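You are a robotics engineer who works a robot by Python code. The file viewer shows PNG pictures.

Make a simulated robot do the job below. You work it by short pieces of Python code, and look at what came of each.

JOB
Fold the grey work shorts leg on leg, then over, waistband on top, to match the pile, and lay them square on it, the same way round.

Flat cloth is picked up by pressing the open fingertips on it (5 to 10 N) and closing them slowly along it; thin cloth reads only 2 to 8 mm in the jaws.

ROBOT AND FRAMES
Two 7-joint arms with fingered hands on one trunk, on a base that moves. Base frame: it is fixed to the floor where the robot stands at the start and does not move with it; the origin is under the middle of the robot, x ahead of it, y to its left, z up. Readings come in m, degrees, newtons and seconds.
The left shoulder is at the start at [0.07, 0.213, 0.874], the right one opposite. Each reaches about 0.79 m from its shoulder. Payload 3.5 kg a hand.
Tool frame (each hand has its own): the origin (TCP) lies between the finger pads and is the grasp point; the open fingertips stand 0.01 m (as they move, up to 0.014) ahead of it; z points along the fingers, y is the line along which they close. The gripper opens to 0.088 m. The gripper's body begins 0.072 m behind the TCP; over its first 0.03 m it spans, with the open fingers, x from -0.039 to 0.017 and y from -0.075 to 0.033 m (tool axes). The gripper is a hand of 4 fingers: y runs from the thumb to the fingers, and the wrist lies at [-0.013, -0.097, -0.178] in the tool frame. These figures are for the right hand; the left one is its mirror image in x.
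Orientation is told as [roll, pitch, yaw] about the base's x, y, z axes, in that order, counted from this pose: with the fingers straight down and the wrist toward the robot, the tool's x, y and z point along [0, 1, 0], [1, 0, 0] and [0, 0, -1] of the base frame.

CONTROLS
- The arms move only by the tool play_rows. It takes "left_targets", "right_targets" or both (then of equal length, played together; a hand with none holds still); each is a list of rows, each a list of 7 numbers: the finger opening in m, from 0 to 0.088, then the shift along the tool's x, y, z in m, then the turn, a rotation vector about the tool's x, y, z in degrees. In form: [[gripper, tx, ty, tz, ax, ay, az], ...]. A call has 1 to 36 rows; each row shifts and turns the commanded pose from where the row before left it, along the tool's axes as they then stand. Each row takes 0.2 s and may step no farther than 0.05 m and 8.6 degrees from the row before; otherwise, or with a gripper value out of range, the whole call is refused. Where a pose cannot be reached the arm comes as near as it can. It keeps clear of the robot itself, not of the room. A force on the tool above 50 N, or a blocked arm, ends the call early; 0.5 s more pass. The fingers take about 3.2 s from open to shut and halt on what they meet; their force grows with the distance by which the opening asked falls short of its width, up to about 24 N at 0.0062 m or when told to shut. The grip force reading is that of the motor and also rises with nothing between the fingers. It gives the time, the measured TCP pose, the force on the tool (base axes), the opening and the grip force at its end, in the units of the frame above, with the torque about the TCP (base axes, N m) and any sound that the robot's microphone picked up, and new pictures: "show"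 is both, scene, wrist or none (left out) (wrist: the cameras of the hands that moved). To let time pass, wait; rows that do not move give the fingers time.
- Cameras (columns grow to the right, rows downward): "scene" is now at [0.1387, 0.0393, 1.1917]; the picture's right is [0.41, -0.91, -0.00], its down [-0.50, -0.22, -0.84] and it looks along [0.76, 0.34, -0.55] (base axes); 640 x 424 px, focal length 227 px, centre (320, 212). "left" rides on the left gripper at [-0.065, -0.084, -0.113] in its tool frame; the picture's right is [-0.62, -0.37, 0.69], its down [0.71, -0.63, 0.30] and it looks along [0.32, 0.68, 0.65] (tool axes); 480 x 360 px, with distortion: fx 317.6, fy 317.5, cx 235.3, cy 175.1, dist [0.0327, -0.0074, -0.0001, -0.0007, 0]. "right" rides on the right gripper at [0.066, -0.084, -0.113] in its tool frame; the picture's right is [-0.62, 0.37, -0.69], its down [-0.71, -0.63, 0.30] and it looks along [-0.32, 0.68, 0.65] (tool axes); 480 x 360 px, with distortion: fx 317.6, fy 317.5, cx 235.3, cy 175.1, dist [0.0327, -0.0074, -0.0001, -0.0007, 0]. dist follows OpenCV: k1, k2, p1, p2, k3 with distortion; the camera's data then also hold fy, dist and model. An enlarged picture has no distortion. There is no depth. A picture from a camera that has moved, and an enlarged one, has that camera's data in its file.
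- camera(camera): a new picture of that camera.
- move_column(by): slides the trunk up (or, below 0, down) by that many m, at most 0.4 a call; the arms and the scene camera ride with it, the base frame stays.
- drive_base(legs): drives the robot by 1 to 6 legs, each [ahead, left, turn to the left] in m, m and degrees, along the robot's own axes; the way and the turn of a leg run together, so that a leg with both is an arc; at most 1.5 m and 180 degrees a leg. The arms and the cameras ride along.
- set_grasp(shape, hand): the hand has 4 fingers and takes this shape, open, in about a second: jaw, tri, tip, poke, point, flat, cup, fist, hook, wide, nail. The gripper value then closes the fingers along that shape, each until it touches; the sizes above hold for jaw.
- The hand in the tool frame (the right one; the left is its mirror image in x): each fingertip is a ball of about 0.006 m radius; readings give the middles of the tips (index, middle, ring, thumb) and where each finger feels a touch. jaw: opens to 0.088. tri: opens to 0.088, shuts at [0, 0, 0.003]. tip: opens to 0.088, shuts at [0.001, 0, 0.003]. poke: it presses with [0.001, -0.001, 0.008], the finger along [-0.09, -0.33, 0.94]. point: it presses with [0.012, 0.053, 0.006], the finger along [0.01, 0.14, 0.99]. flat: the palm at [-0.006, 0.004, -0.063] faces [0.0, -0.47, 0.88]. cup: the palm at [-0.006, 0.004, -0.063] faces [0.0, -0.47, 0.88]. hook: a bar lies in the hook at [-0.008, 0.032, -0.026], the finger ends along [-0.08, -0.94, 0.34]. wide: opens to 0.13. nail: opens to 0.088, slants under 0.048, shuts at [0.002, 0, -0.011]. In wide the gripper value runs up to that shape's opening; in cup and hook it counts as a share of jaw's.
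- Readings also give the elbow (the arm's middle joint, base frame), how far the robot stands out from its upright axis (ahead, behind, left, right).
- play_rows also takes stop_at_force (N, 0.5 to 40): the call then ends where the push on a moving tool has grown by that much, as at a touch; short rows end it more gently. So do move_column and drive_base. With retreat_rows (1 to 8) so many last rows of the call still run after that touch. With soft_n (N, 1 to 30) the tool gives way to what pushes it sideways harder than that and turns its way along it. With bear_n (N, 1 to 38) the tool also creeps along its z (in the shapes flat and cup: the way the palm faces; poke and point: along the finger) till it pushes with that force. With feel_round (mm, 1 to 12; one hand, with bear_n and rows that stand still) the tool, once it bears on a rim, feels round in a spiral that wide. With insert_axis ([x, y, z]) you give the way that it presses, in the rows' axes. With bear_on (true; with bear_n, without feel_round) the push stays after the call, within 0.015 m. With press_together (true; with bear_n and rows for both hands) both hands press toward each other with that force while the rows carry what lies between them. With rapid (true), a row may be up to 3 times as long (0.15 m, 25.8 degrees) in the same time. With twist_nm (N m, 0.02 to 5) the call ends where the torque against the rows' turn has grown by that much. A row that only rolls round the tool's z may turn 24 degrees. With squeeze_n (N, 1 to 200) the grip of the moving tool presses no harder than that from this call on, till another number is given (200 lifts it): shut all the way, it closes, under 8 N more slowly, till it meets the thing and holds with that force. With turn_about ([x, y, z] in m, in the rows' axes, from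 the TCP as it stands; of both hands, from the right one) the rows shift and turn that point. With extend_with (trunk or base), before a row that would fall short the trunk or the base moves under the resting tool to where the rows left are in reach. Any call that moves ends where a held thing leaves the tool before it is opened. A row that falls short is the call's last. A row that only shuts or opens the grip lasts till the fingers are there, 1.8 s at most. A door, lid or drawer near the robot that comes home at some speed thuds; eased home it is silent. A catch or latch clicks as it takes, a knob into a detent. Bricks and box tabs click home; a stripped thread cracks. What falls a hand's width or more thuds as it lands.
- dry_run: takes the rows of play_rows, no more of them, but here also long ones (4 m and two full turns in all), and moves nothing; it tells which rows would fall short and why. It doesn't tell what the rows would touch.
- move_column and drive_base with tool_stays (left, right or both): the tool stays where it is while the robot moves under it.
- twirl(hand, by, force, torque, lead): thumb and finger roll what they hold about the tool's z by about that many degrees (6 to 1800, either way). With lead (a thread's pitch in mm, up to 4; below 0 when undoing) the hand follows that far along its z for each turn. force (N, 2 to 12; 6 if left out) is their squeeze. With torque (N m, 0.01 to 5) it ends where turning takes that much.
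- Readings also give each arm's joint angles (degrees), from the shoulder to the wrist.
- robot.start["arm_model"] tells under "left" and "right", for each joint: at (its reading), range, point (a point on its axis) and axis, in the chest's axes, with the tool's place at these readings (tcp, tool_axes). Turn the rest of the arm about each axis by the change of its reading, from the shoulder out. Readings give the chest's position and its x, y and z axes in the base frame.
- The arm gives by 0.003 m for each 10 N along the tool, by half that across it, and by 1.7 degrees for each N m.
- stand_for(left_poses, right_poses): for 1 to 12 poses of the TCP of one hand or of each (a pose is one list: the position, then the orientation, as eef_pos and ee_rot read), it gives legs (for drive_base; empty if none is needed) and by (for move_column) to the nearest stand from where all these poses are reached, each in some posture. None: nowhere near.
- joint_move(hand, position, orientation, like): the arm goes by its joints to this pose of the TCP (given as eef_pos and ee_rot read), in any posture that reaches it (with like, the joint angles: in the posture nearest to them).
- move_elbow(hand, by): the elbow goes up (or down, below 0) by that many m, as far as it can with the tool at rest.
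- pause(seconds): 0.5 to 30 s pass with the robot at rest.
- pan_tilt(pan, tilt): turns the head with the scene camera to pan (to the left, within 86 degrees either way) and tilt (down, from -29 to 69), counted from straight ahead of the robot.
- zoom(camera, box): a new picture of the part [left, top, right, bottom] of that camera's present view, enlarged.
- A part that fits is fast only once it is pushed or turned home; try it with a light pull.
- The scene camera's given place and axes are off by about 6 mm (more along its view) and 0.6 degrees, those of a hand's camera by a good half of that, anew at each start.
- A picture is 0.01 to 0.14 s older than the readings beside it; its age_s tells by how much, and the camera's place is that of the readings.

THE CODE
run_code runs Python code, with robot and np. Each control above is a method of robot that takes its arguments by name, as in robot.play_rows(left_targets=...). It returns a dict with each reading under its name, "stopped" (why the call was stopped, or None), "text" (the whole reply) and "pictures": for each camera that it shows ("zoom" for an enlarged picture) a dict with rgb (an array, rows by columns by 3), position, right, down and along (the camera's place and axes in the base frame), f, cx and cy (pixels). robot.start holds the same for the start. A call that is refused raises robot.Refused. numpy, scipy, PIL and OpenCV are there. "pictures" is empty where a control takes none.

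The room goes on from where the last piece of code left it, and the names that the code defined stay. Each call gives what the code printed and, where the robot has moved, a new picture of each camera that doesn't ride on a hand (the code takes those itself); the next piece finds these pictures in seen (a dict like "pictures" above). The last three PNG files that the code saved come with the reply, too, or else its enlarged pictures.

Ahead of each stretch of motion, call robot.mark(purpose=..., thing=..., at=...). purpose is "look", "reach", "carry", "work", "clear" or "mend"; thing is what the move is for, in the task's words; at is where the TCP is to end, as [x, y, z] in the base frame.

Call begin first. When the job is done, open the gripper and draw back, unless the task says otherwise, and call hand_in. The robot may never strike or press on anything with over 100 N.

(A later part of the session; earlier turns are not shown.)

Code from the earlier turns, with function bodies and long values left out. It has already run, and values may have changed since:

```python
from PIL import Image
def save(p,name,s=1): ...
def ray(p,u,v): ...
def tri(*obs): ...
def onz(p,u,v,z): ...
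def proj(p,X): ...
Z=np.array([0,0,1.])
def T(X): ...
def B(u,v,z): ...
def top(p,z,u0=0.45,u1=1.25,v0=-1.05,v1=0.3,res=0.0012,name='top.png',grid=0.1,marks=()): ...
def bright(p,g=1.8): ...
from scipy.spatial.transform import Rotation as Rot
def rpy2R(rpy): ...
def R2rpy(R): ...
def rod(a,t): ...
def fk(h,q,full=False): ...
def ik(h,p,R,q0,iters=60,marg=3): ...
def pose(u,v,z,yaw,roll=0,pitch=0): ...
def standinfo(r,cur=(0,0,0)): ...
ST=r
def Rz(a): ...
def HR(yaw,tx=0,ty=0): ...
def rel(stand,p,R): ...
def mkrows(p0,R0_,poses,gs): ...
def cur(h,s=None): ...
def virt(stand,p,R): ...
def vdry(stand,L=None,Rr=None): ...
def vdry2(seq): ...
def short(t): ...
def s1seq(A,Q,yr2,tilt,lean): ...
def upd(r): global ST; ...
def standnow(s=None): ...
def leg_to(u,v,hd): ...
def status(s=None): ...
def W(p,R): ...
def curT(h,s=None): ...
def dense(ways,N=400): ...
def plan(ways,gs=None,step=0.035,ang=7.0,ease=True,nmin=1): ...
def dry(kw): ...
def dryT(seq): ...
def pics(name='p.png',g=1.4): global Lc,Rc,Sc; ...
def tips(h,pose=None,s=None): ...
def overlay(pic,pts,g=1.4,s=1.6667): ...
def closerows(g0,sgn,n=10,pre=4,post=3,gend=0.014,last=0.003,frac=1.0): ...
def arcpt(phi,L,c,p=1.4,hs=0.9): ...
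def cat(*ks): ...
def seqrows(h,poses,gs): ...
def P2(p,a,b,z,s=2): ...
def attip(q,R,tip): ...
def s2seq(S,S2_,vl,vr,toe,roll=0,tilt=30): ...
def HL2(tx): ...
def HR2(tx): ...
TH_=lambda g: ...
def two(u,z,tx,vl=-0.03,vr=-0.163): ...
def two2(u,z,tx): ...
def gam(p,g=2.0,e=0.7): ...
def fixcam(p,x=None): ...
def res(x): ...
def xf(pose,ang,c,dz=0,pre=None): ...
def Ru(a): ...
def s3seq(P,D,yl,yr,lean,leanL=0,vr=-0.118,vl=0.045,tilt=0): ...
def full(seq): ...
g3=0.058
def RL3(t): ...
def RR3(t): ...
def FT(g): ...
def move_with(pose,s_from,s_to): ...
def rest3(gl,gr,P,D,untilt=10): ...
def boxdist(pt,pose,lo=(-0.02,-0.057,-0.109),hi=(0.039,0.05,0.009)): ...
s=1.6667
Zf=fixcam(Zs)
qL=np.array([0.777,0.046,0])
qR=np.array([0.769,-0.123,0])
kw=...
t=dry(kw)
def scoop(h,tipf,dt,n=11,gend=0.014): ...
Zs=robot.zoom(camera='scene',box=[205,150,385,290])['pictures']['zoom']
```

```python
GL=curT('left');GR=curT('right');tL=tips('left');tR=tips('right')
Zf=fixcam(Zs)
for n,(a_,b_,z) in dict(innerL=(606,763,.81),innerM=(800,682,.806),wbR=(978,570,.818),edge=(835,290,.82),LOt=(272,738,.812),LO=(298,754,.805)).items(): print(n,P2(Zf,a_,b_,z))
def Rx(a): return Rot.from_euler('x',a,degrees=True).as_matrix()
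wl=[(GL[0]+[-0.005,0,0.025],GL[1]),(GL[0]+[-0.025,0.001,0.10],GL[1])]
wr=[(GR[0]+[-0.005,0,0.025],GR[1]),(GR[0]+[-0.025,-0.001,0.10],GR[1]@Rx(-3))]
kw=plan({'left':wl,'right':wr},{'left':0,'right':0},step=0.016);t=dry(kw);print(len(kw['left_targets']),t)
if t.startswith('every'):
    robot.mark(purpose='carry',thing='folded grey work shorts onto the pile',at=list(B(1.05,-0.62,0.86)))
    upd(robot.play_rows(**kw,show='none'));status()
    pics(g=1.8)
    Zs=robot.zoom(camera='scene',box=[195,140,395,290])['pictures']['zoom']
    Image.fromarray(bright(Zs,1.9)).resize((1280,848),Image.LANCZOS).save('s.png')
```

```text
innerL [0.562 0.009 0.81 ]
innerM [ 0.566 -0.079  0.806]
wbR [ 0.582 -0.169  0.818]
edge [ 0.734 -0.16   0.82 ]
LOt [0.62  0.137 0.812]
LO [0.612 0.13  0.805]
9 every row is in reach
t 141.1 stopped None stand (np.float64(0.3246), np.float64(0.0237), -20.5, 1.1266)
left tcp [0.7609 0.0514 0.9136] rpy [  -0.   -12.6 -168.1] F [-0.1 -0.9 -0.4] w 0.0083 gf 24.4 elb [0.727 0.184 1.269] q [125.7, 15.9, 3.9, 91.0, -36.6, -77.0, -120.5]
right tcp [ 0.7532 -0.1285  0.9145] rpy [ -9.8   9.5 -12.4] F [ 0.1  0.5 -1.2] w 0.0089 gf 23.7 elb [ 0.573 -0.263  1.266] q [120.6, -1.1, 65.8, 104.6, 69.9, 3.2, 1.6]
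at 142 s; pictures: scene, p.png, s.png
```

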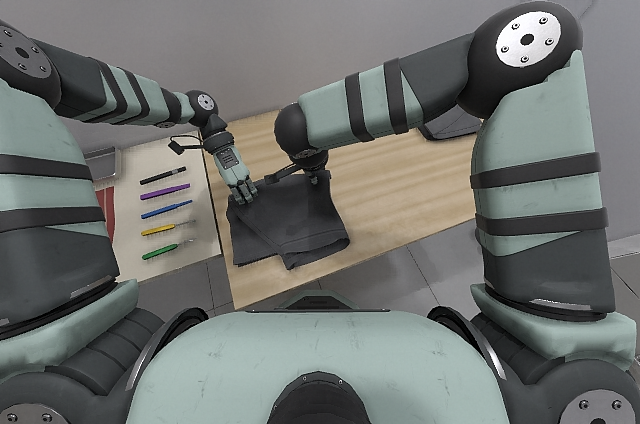

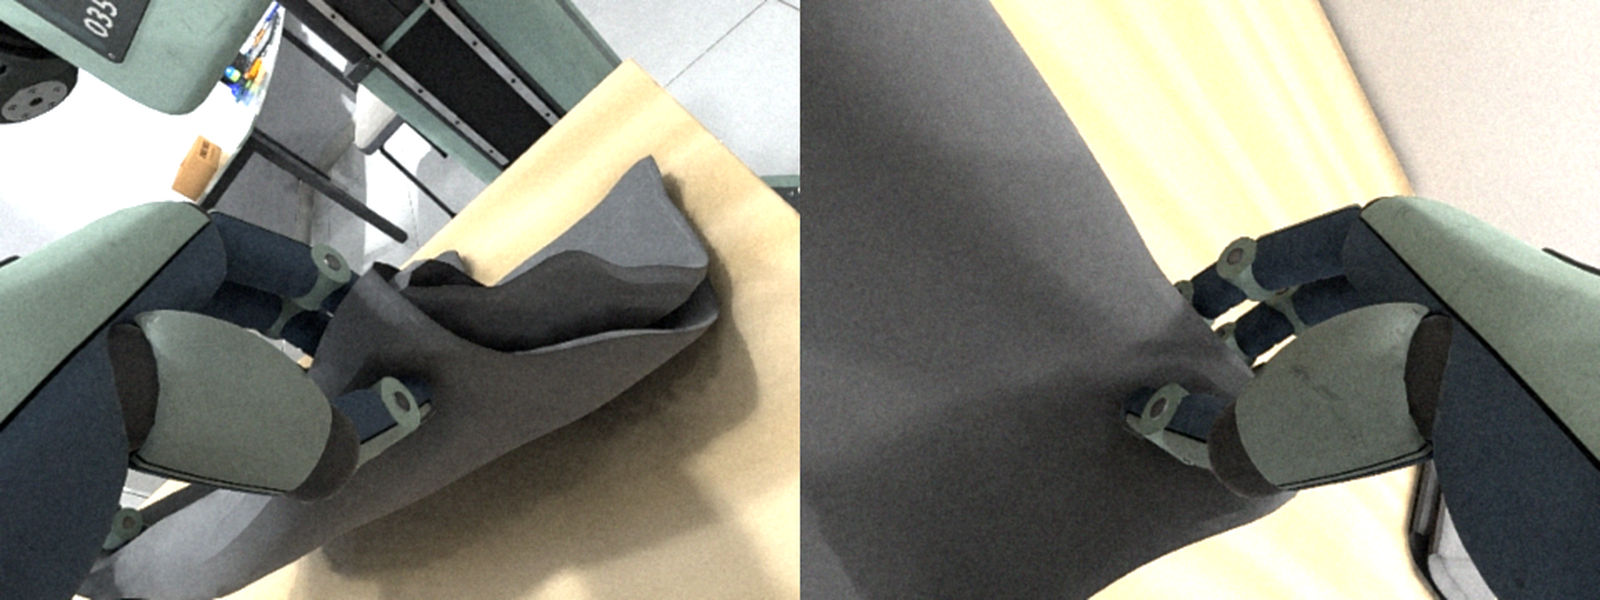

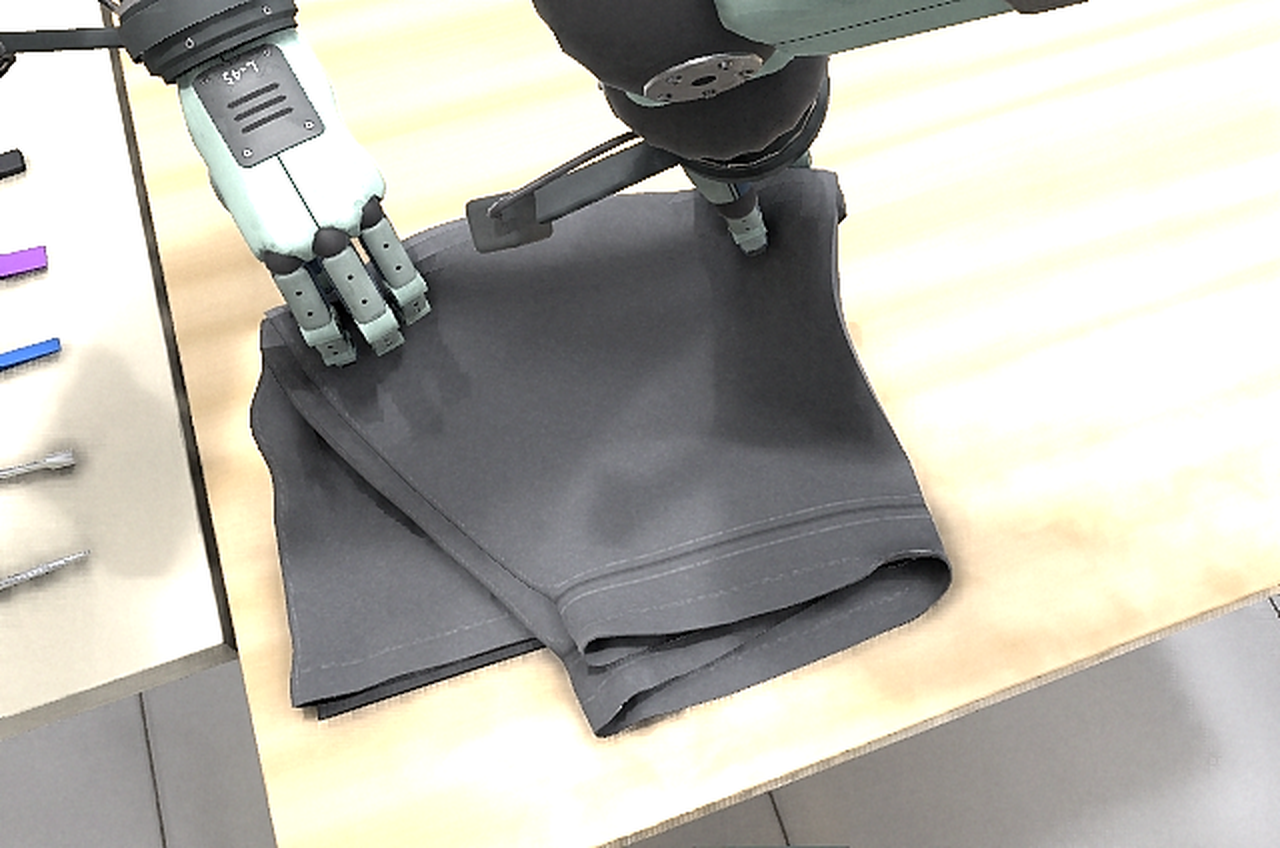

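```python
S=standnow();s=1.6667
for a_,b_ in [(175,113),(225,80),(90,75)]:
    o,d=ray(Lc,a_/s,b_/s);o=Rz(-S[2])@(T(o)-np.array([S[0],S[1],0]));d=Rz(-S[2])@T(d);t_=(0.13-o[0])/d[0];print('torso',(o+d*t_).round(3))
for a_,b_ in [(505,160),(555,115),(615,60)]:
    o,d=ray(Lc,a_/s,b_/s);o=Rz(-S[2])@(T(o)-np.array([S[0],S[1],0]));d=Rz(-S[2])@T(d);print('column ray',[(o+d*(x_-o[0])/d[0]).round(3) for x_ in (0.05,0,-0.05)])
# grip poses relative to the bundle as it lay (fold edge from (0.816,-0.178) to (0.833,0.09) by the hand cameras)
C0=np.array([0.826,-0.044,0]);C1=np.array([0.961,-0.571,0]);ROT=92.6
gl=(GL[0]+[0,0.001,0],GL[1]);gr=(GR[0]+[0,-0.001,0],GR[1]@Rx(-8))
print('final TCPs',xf(gl,ROT,C1)[0].round(3),xf(gr,ROT,C1)[0].round(3))
H=0.268
for D in [(0.355,-0.70,12,S[3]),(0.37,-0.69,12,S[3]),(0.37,-0.68,15,S[3])]:
    cU=C0+np.array([-0.01,0,0]);upL=xf(gl,8,cU,H);upR=xf(gr,8,cU,H)
    dL=move_with(upL,S,D);dR=move_with(upR,S,D);a1=8+D[2]-S[2]
    c=np.array([D[0],D[1],0])+Rz(D[2]-S[2])@(cU-np.array([S[0],S[1],0]));st=C1+np.array([0,-0.215,0]);mid=(c+st)/2
    seq=[(S,upL,upR),(D,xf(gl,(a1+ROT)/2,mid,H),xf(gr,(a1+ROT)/2,mid,H)),(D,xf(gl,ROT,st,H-0.01),xf(gr,ROT,st,H-0.01)),(D,xf(gl,ROT,C1+[0,-0.09,0],0.14),xf(gr,ROT,C1+[0,-0.09,0],0.14)),(D,xf(gl,ROT,C1,0.04),xf(gr,ROT,C1,0.04)),(D,xf(gl,ROT,C1+[0,0.04,0],0.06),xf(gr,ROT,C1+[0,0.04,0],0.06))]
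    print(D,c.round(3),a1,dL[0].round(3),dR[0].round(3),dryT(seq))
```

```text
torso [ 0.13  -0.091  0.989]
torso [ 0.13  -0.027  0.973]
torso [ 0.13  -0.108  1.053]
column ray [array([0.05 , 0.026, 0.716]), array([-0.   , -0.007,  0.68 ]), array([-0.05 , -0.04 ,  0.644])]
column ray [array([0.05 , 0.094, 0.729]), array([0.   , 0.07 , 0.695]), array([-0.05 ,  0.045,  0.66 ])]
column ray [array([0.05 , 0.159, 0.742]), array([0.   , 0.143, 0.71 ]), array([-0.05 ,  0.126,  0.677])]
final TCPs [ 0.868 -0.615  0.817] [ 1.047 -0.614  0.818]
(0.355, -0.7, 12, 1.1266) [ 0.806 -0.493  0.   ] 40.5 [ 0.714 -0.447  1.085] [ 0.825 -0.588  1.086] right hand would fall short: row 6 (row 6: the arm is stretched; short by 0.017 m and 0.0 degrees
(0.37, -0.69, 12, 1.1266) [ 0.821 -0.483  0.   ] 40.5 [ 0.729 -0.437  1.085] [ 0.84  -0.578  1.086] every row is in reach
(0.37, -0.68, 15, 1.1266) [ 0.809 -0.45   0.   ] 43.5 [ 0.715 -0.409  1.085] [ 0.833 -0.543  1.086] every row is in reach
at 142 s; pictures: scene
```

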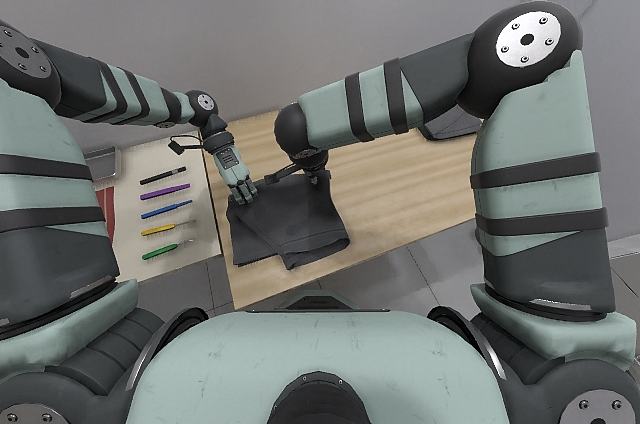

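```python
D=(0.385,-0.69,12,S[3])
cU=C0+np.array([-0.02,0,0])
wl=[xf(gl,2,C0+[-0.035,0,0],0.18),xf(gl,8,cU,H)];wr=[xf(gr,2,C0+[-0.035,0,0],0.18),xf(gr,8,cU,H)]
kw=plan({'left':wl,'right':wr},{'left':0,'right':0},step=0.02);t=dry(kw);print(len(kw['left_targets']),t)
if t.startswith('every'):
    upd(robot.play_rows(**kw,show='none'));status()
    ok=(not ST['stopped']) and ST['left_gripper_width']>0.005 and ST['right_gripper_width']>0.005
    pics(g=1.8)
    Zs=robot.zoom(camera='scene',box=[170,110,420,290])['pictures']['zoom']
    Image.fromarray(bright(Zs,1.9)).resize((1280,848),Image.LANCZOS).save('s.png')
```

```text
11 every row is in reach
t 144.3 stopped None stand (np.float64(0.3246), np.float64(0.0237), -20.5, 1.1255)
left tcp [0.7533 0.0455 1.0845] rpy [   0.4  -13.1 -160.2] F [ 0.1 -0.6 -0.8] w 0.0055 gf 24.0 elb [0.684 0.279 1.311] q [142.7, 33.4, 24.5, 92.7, -29.5, -92.7, -95.2]
right tcp [ 0.7703 -0.1334  1.0857] rpy [-10.1   4.2  -3.3] F [ 0.3  0.3 -1.4] w 0.0029 gf 24.4 elb [ 0.498 -0.27   1.352] q [141.4, 5.5, 71.6, 99.0, 69.3, -14.3, -16.8]
at 146 s; pictures: scene, p.png, s.png
```

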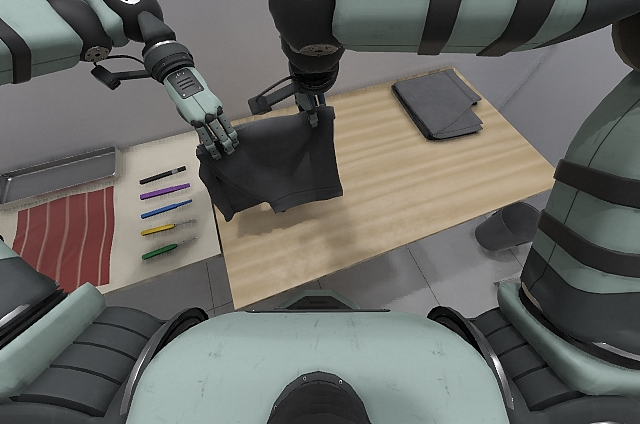

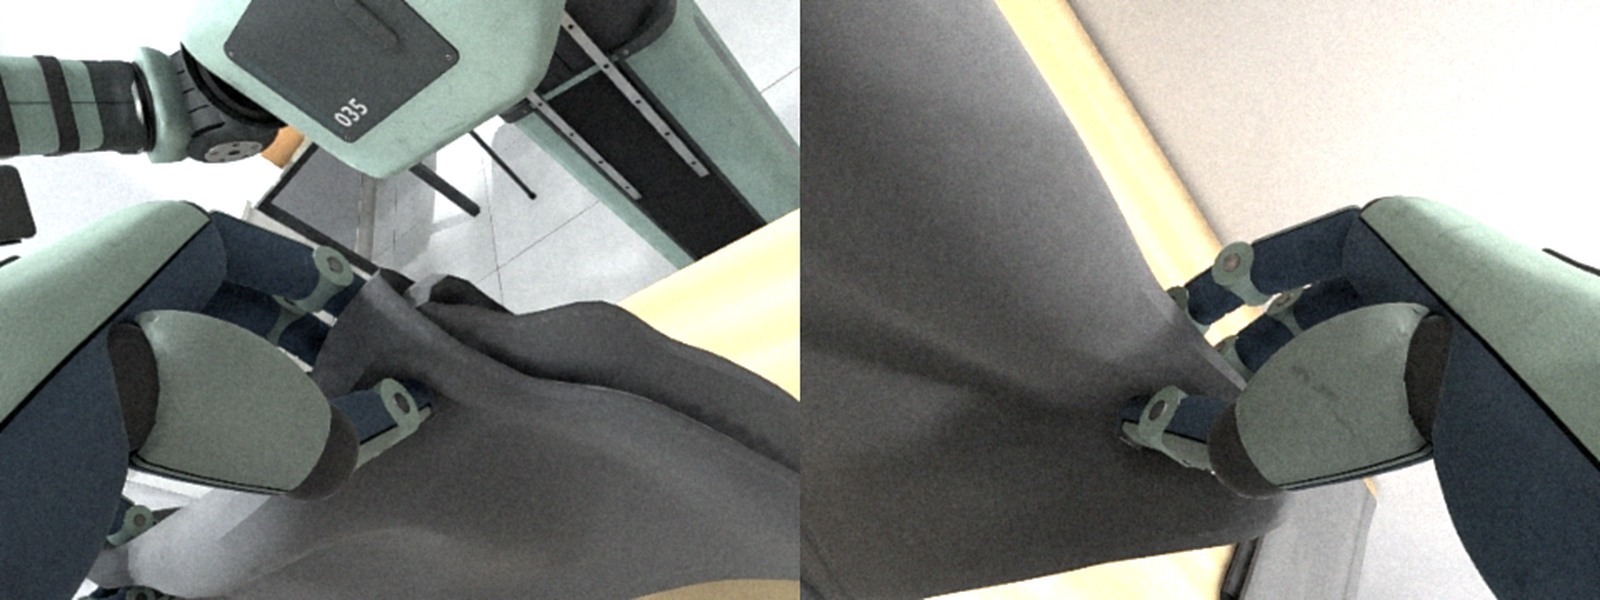

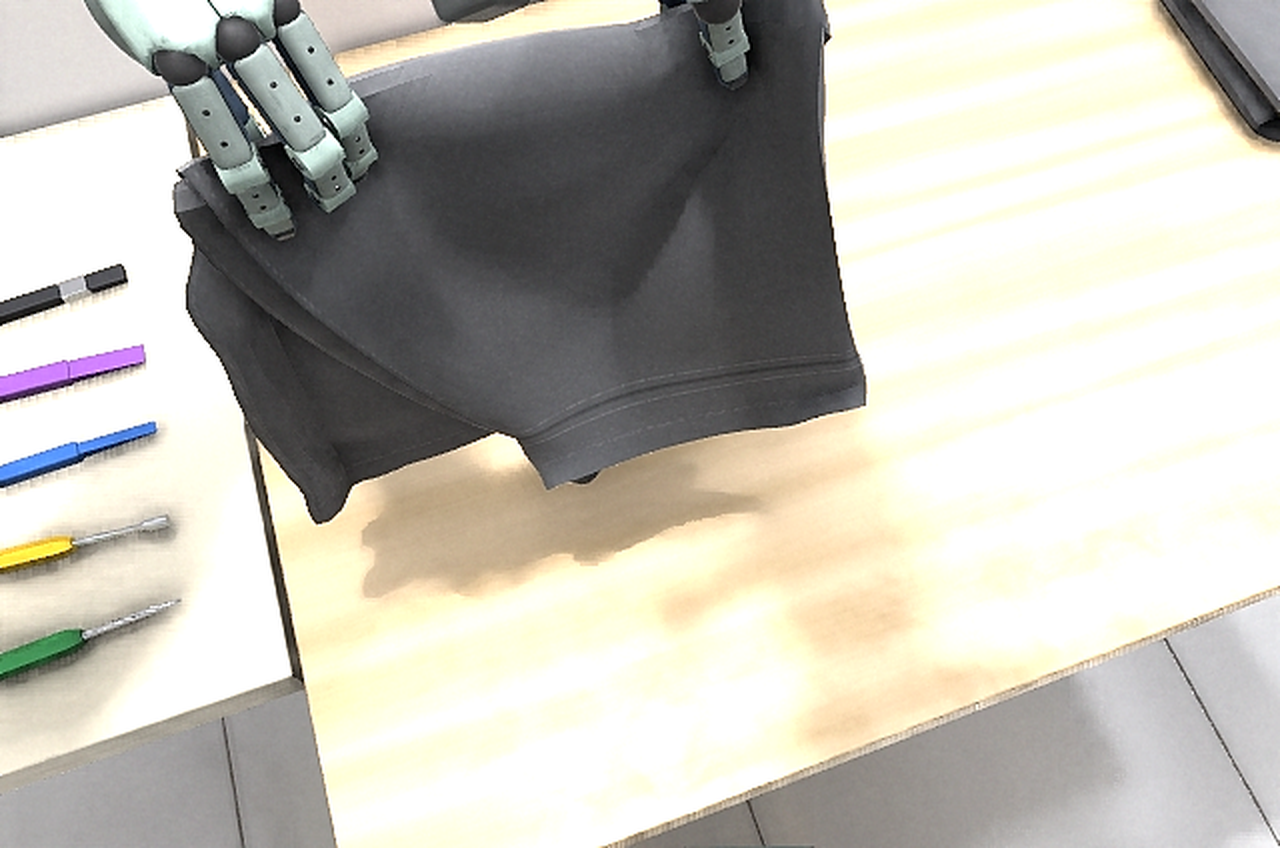

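```python
lg=leg_to(*D[:3]);print(lg)
upd(robot.drive_base(legs=[lg]));status()
print({k:v for k,v in ST.items() if 'tips' in k})
pics(g=1.8)
```

```text
[0.11467580860803728, -0.7168634011053087, 32.5]
t 152.9 stopped None stand (np.float64(0.3865), np.float64(-0.6942), 11.7, 1.1253)
left tcp [ 0.7357 -0.4434  1.0848] rpy [   0.4  -13.2 -127.8] F [ 0.4 -0.5 -0.8] w 0.0052 gf 23.8 elb [ 0.552 -0.283  1.31 ] q [142.5, 33.4, 24.6, 92.6, -29.5, -92.8, -95.1]
right tcp [ 0.8452 -0.5849  1.085 ] rpy [-10.1   4.1  29.1] F [ 0.   0.3 -1.6] w 0.0026 gf 24.4 elb [ 0.688 -0.846  1.351] q [141.4, 5.4, 71.6, 98.9, 69.3, -14.2, -16.7]
{'left_fingertips': [[-0.0103, 0.01, 0.0031], [0.0101, 0.0097, 0.0038], [0.0238, 0.0067, 0.0004], [-0.0012, -0.0042, 0.0006]], 'right_fingertips': [[0.0066, 0.0099, 0.0042], [-0.0094, 0.0062, 0.0024], [-0.023, 0.0022, 0.0003], [0.0047, -0.0104, 0.0024]]}
at 153 s; pictures: scene, p.png, s.png
```

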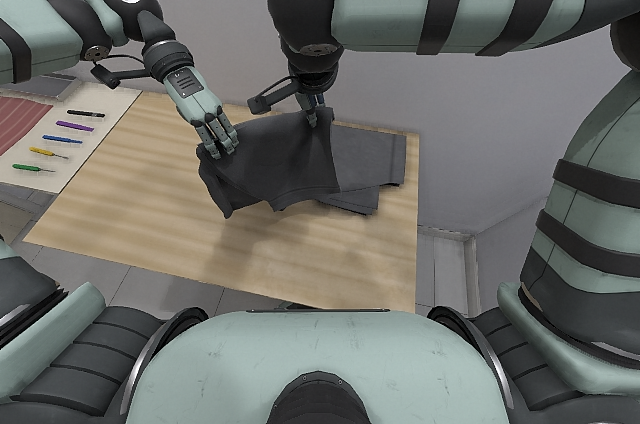

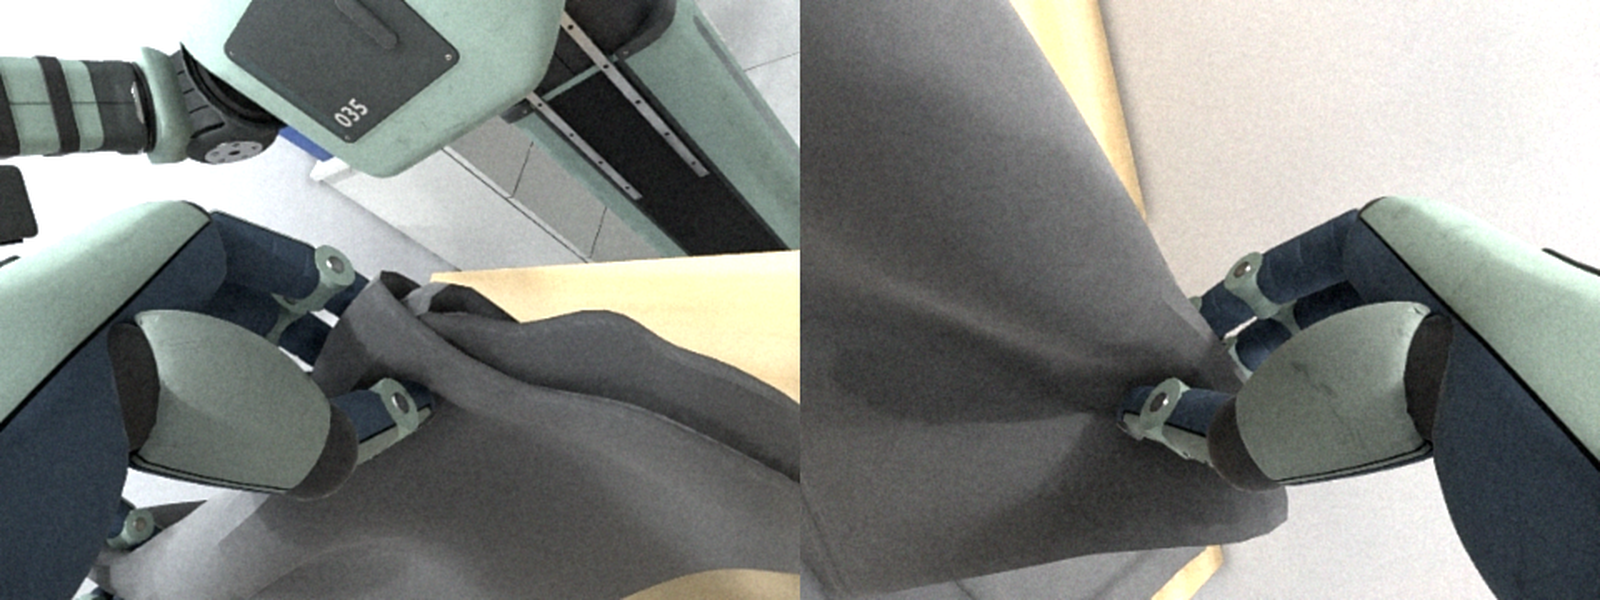

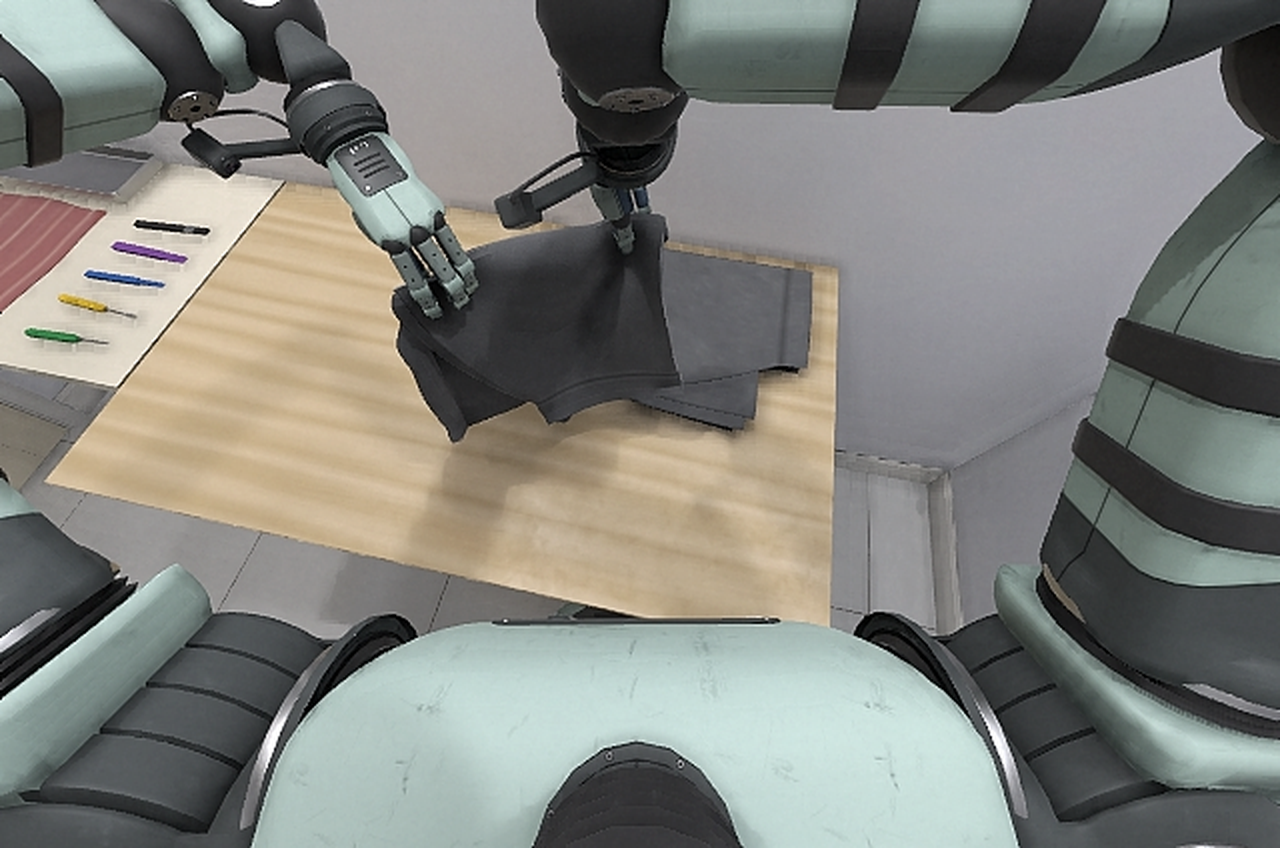

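```python
Zp=robot.zoom(camera='scene',box=[310,105,440,225])['pictures']['zoom'];Zpf=fixcam(Zp)
Image.fromarray(bright(Zp,1.8)).resize((1280,848),Image.LANCZOS).save('a.png')
Sf=fixcam(Sc)
for n,(a_,b_,z) in dict(FR=(812,271,.835),WB=(808,367,.833),H1=(756,415,.83),far=(668,250,.835),tabFR=(838,267,.803)).items(): print(n,P2(Sf,a_,b_,z))
S=standnow()
def at(x,z,ang=ROT,du=0): return xf(gl,ang,C1+[du,-x,0],z-0.817),xf(gr,ang,C1+[du,-x,0],z-0.817)
pl,_=curT('left');pr,_=curT('right')
w1=[at(0.10,1.088,68,-0.06),at(0.245,1.083)]
w2=[at(0.228,1.056),at(0.178,1.006),at(0.125,0.955),at(0.07,0.907),at(0.03,0.88)]
print(dryT([(S,)+w for w in w1+w2+[at(0,0.86),at(-0.05,0.87)]]))
kw=plan({'left':[w[0] for w in w1],'right':[w[1] for w in w1]},{'left':0,'right':0},step=0.024,ang=5);print(len(kw['left_targets']),dry(kw))
```

```text
FR [ 1.105 -0.836  0.835]
WB [ 0.917 -0.839  0.833]
H1 [ 0.823 -0.772  0.83 ]
far [ 1.1   -0.596  0.835]
tabFR [ 1.158 -0.89   0.803]
every row is in reach
21 every row is in reach
at 157 s; pictures: scene, a.png
```

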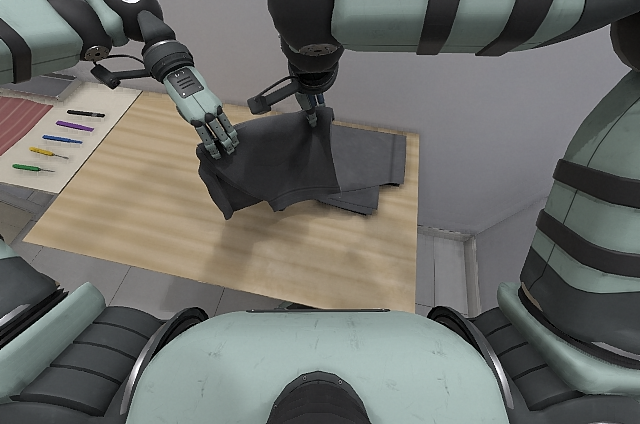

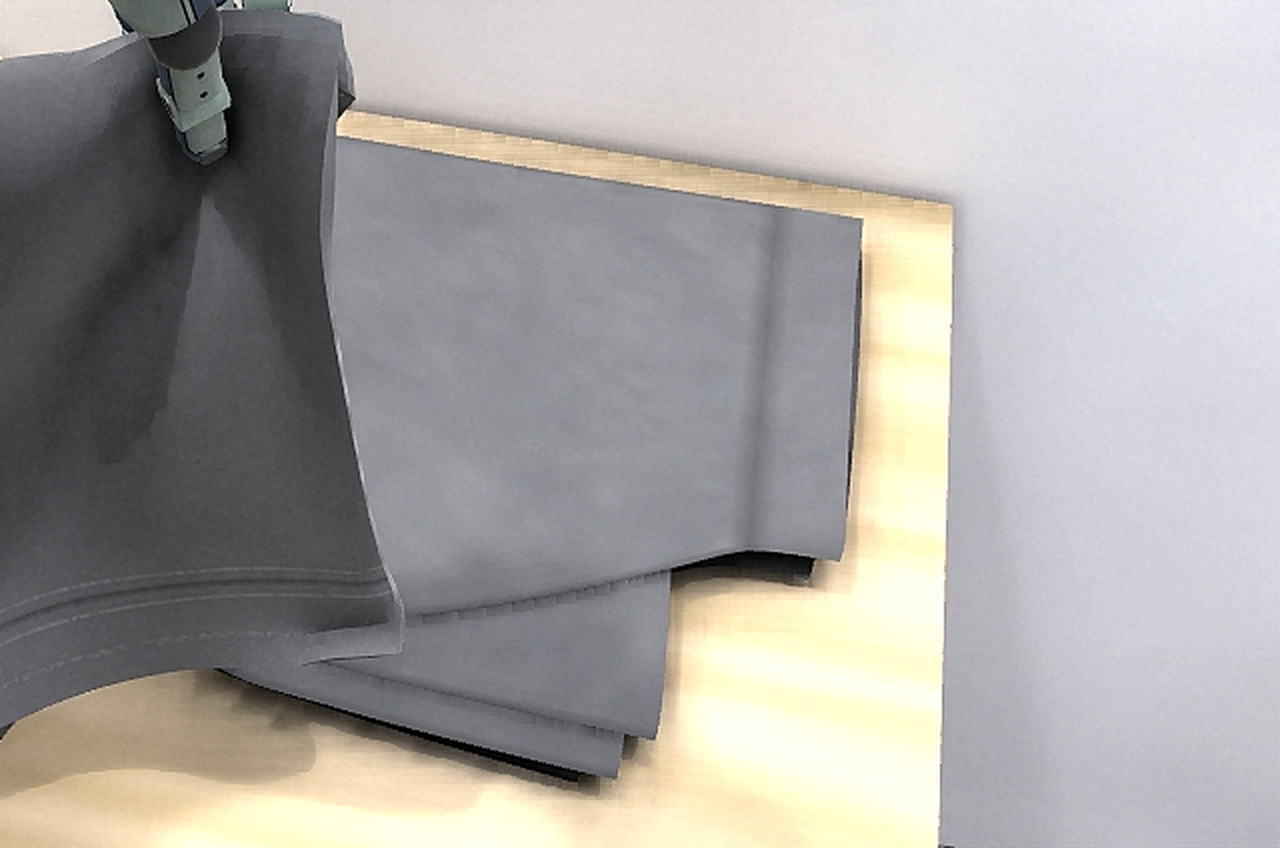

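```python
C1=np.array([0.965,-0.573,0])
w1=[at(0.10,1.09,68,-0.06),at(0.245,1.085)]
kw=plan({'left':[w[0] for w in w1],'right':[w[1] for w in w1]},{'left':0,'right':0},step=0.024,ang=5);t=dry(kw);print(t)
if t.startswith('every'):
    upd(robot.play_rows(**kw,show='none'));status()
    pics(g=1.8)
    Zs=robot.zoom(camera='scene',box=[280,60,520,250])['pictures']['zoom']
    Image.fromarray(bright(Zs,1.9)).resize((1280,848),Image.LANCZOS).save('a.png')
```

```text
every row is in reach
t 164.6 stopped None stand (np.float64(0.3866), np.float64(-0.6943), 11.7, 1.1253)
left tcp [ 0.8714 -0.8622  1.0839] rpy [  0.5 -12.4 -76. ] F [ 0.4  0.  -0.5] w 0.0034 gf 23.9 elb [ 0.648 -0.519  1.299] q [131.4, -14.6, 56.3, 68.9, -2.6, -32.5, -46.6]
right tcp [ 1.0506 -0.8609  1.0845] rpy [-9.7  4.4 81.3] F [ 0.3 -0.3 -1.5] w 0.0024 gf 24.1 elb [ 0.735 -0.974  1.282] q [131.5, 30.7, 36.1, 53.6, 40.3, -62.1, -115.6]
at 166 s; pictures: scene, p.png, s.png, a.png
```

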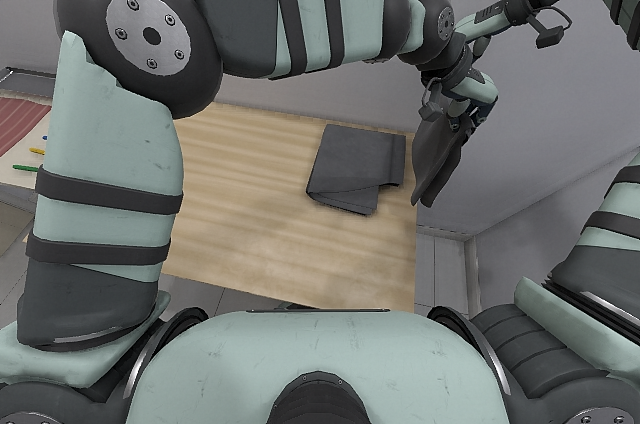

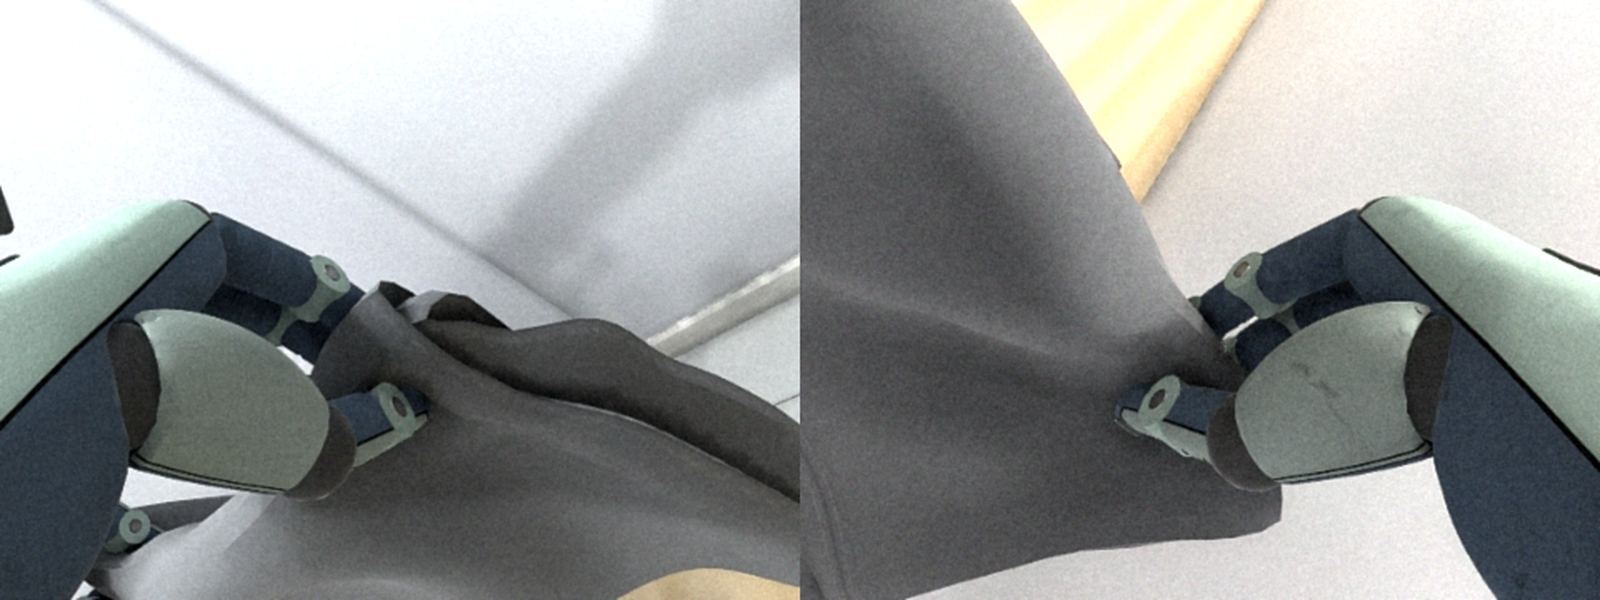

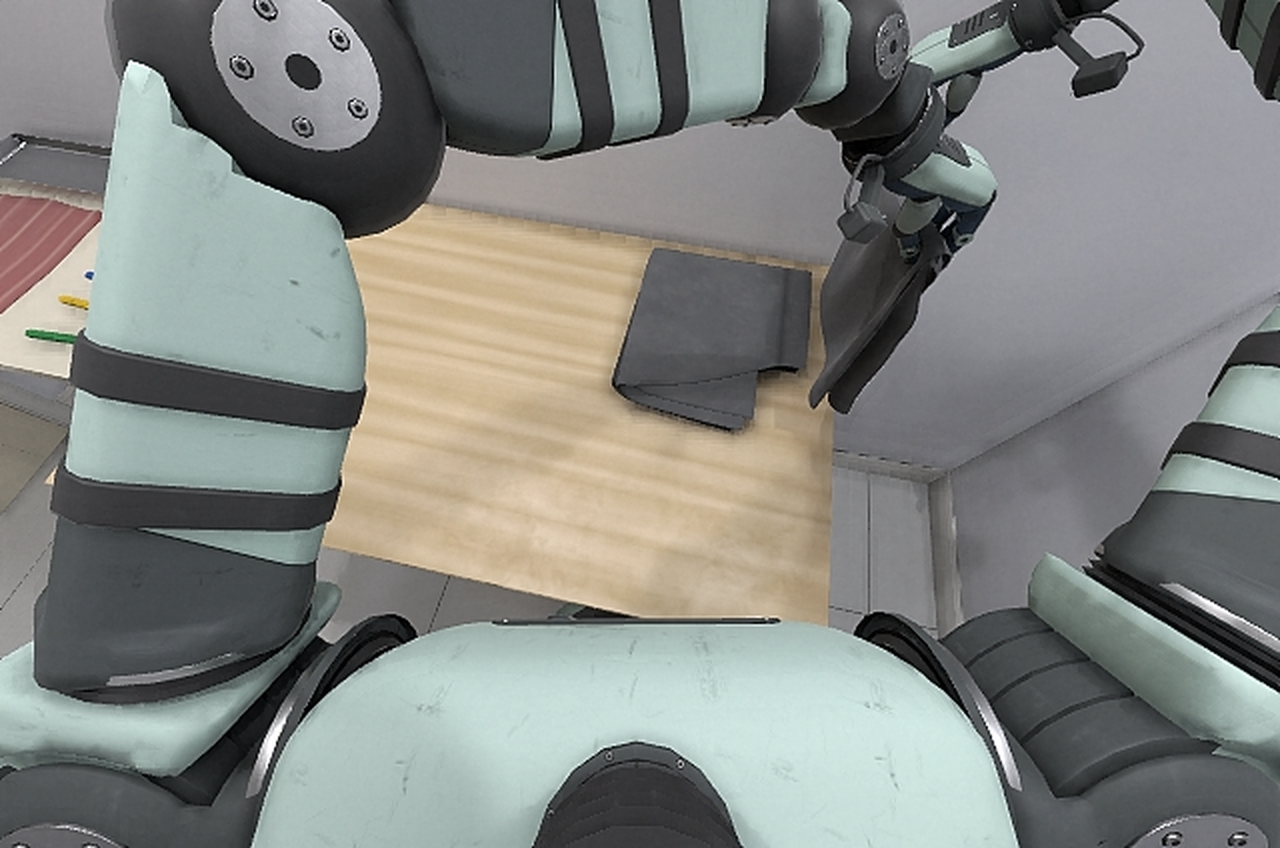

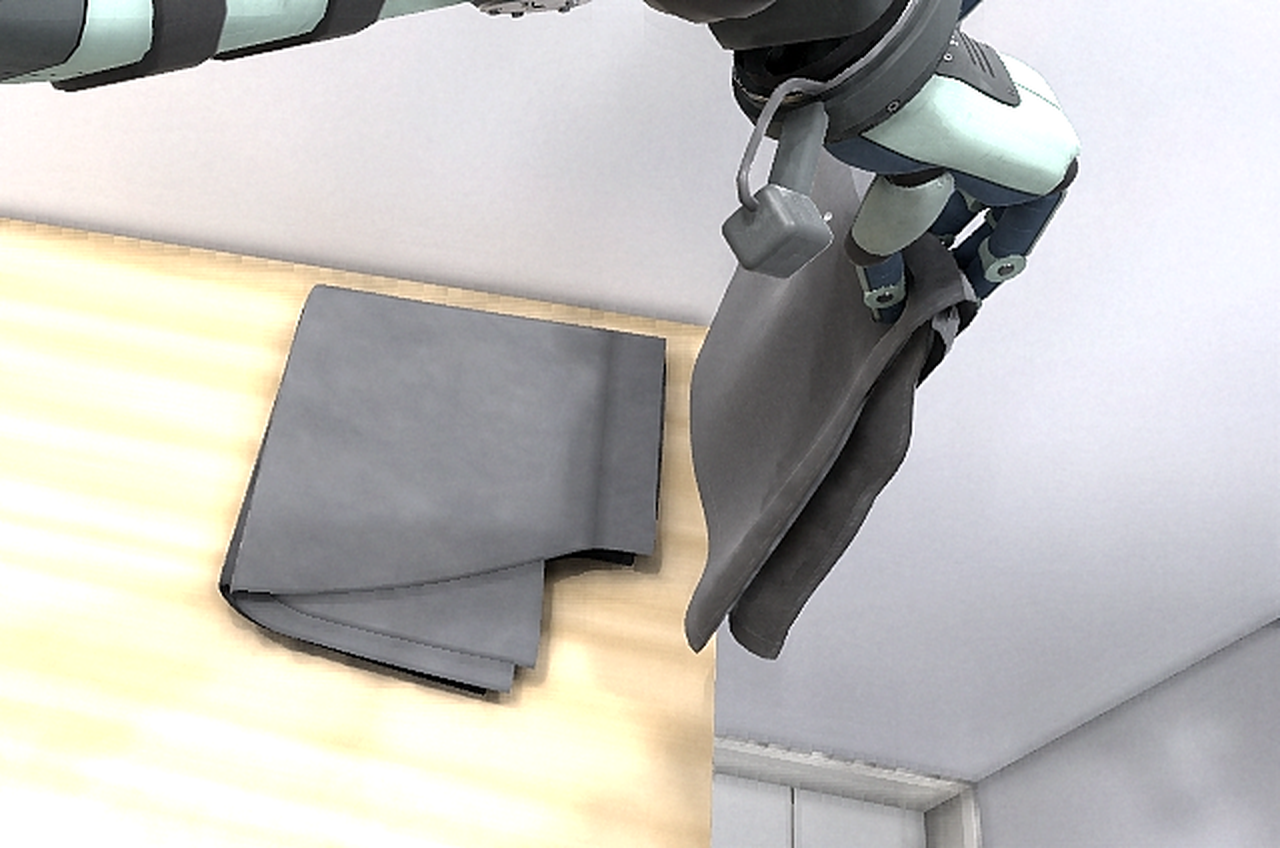

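```python
Zq=fixcam(Zs)
for n,(a_,b_,z) in dict(FL=(318,286,.835),FR=(665,339,.835),NL=(230,590,.833),WB=(655,553,.833),H1=(533,667,.828)).items(): print(n,P2(Zq,a_,b_,z))
w2=[at(0.226,1.06),at(0.178,1.01),at(0.125,0.958),at(0.07,0.91),at(0.028,0.882)]
kw=plan({'left':[w[0] for w in w2],'right':[w[1] for w in w2]},{'left':0,'right':0},step=0.02,ang=5);t=dry(kw);print(len(kw['left_targets']),t)
if t.startswith('every'):
    upd(robot.play_rows(**kw,show='none'));status()
    pics(g=1.8)
    Zs=robot.zoom(camera='scene',box=[260,85,470,235])['pictures']['zoom']
    Image.fromarray(bright(Zs,1.9)).resize((1280,848),Image.LANCZOS).save('s.png')
```

```text
FL [ 1.1   -0.578  0.835]
FR [ 1.102 -0.837  0.835]
NL [ 0.829 -0.573  0.833]
WB [ 0.915 -0.84   0.833]
H1 [ 0.817 -0.771  0.828]
17 every row is in reach
t 172.1 stopped None stand (np.float64(0.3866), np.float64(-0.6943), 11.7, 1.1254)
left tcp [ 0.8712 -0.6466  0.8801] rpy [  0.5 -12.9 -75.5] F [ 0.2 -0.4  0. ] w 0.0028 gf 24.5 elb [ 0.674 -0.377  1.23 ] q [115.5, 9.7, 32.1, 93.5, -17.5, -17.9, -76.6]
right tcp [ 1.0521 -0.6435  0.8849] rpy [-9.7  3.9 81.5] F [ 0.1 -0.6 -0.4] w 0.0024 gf 23.9 elb [ 0.792 -0.873  1.175] q [103.2, 14.0, 52.3, 54.1, 28.1, -32.0, -100.0]
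at 172 s; pictures: scene, p.png, s.png
```

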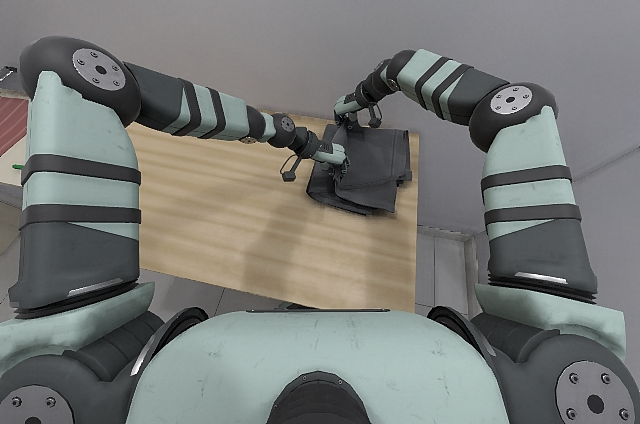

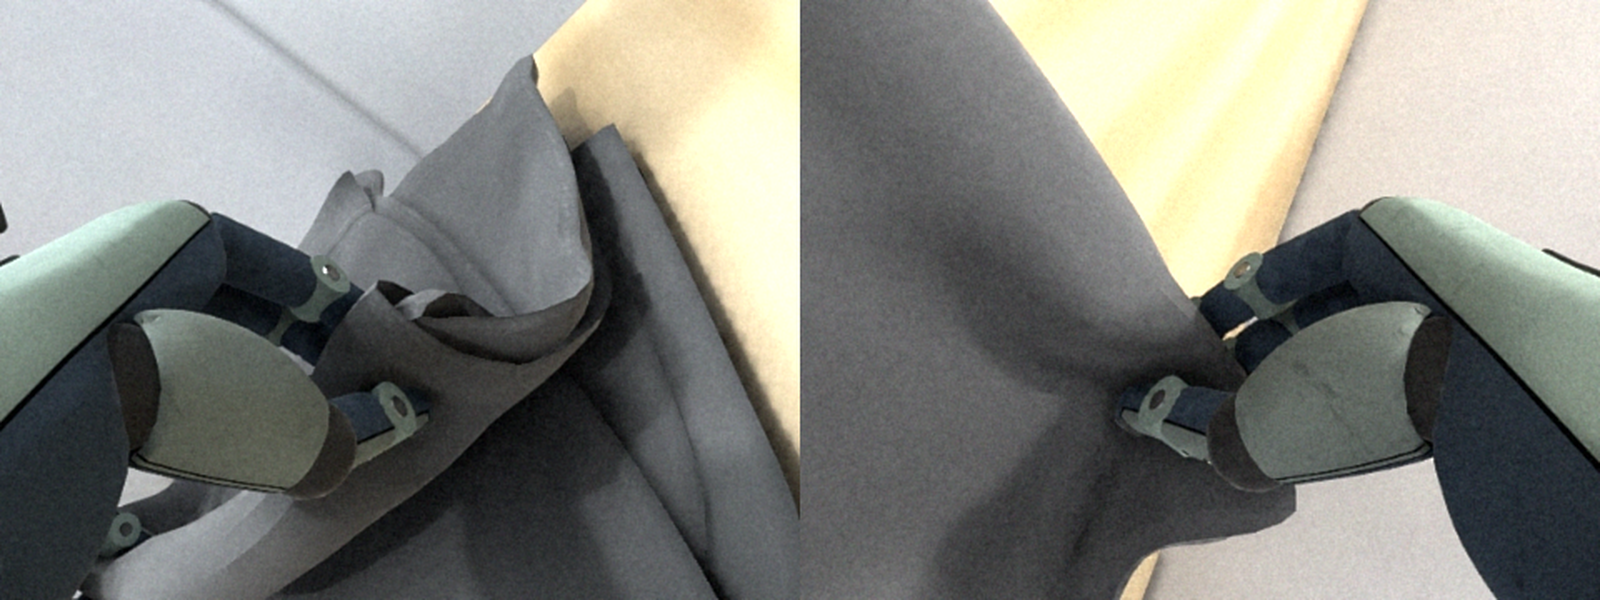

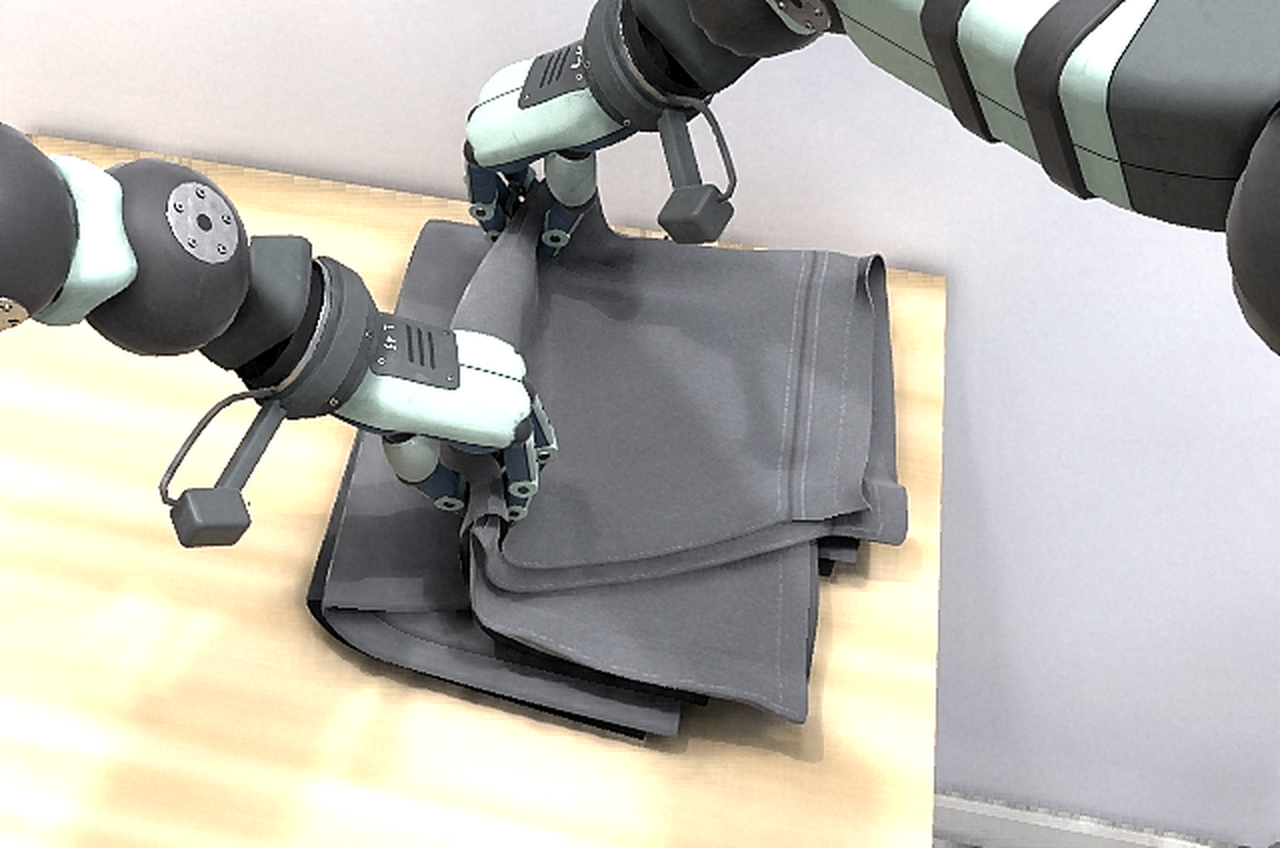

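```python
Zf=fixcam(Zs)
for n,(a_,b_,z) in dict(innerNear=(906,535,.845),innerMid=(895,400,.838),innerFar=(884,270,.85),outerNear=(863,508,.86),outerMid=(868,400,.852),far1=(640,240,.855),far2=(810,251,.86),far3=(875,255,.86),hem=(805,722,.842),hemFar=(817,545,.842),side=(480,625,.852),seamNear=(790,520,.855),pileFL=(430,221,.835),pileNL=(322,608,.833),pileH2=(677,736,.826),pileWB=(858,548,.833)).items(): print(n,P2(Zf,a_,b_,z))
print(tips('left').round(4),tips('right').round(4))
Za=robot.zoom(camera='scene',box=[360,115,430,225])['pictures']['zoom']
Image.fromarray(bright(Za,2.0)).resize((1280,848),Image.LANCZOS).save('a.png')
```

```text
innerNear [ 0.926 -0.859  0.845]
innerMid [ 1.02  -0.852  0.838]
innerFar [ 1.102 -0.839  0.85 ]
outerNear [ 0.927 -0.832  0.86 ]
outerMid [ 1.004 -0.834  0.852]
far1 [ 1.09  -0.7    0.855]
far2 [ 1.097 -0.794  0.86 ]
far3 [ 1.101 -0.83   0.86 ]
hem [ 0.81  -0.816  0.842]
hemFar [ 0.913 -0.815  0.842]
side [ 0.824 -0.655  0.852]
seamNear [ 0.916 -0.798  0.855]
pileFL [ 1.099 -0.577  0.835]
pileNL [ 0.828 -0.574  0.833]
pileH2 [ 0.798 -0.759  0.826]
pileWB [ 0.922 -0.839  0.833]
[[ 0.8677 -0.6569  0.8775]
 [ 0.8827 -0.6535  0.8779]
 [ 0.8943 -0.6451  0.8796]
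 [ 0.8707 -0.6418  0.8778]] [[ 1.0478 -0.6334  0.8798]
 [ 1.0625 -0.6388  0.8837]
 [ 1.0741 -0.646   0.8882]
 [ 1.0469 -0.6533  0.8817]]
at 172 s; pictures: a.png
```

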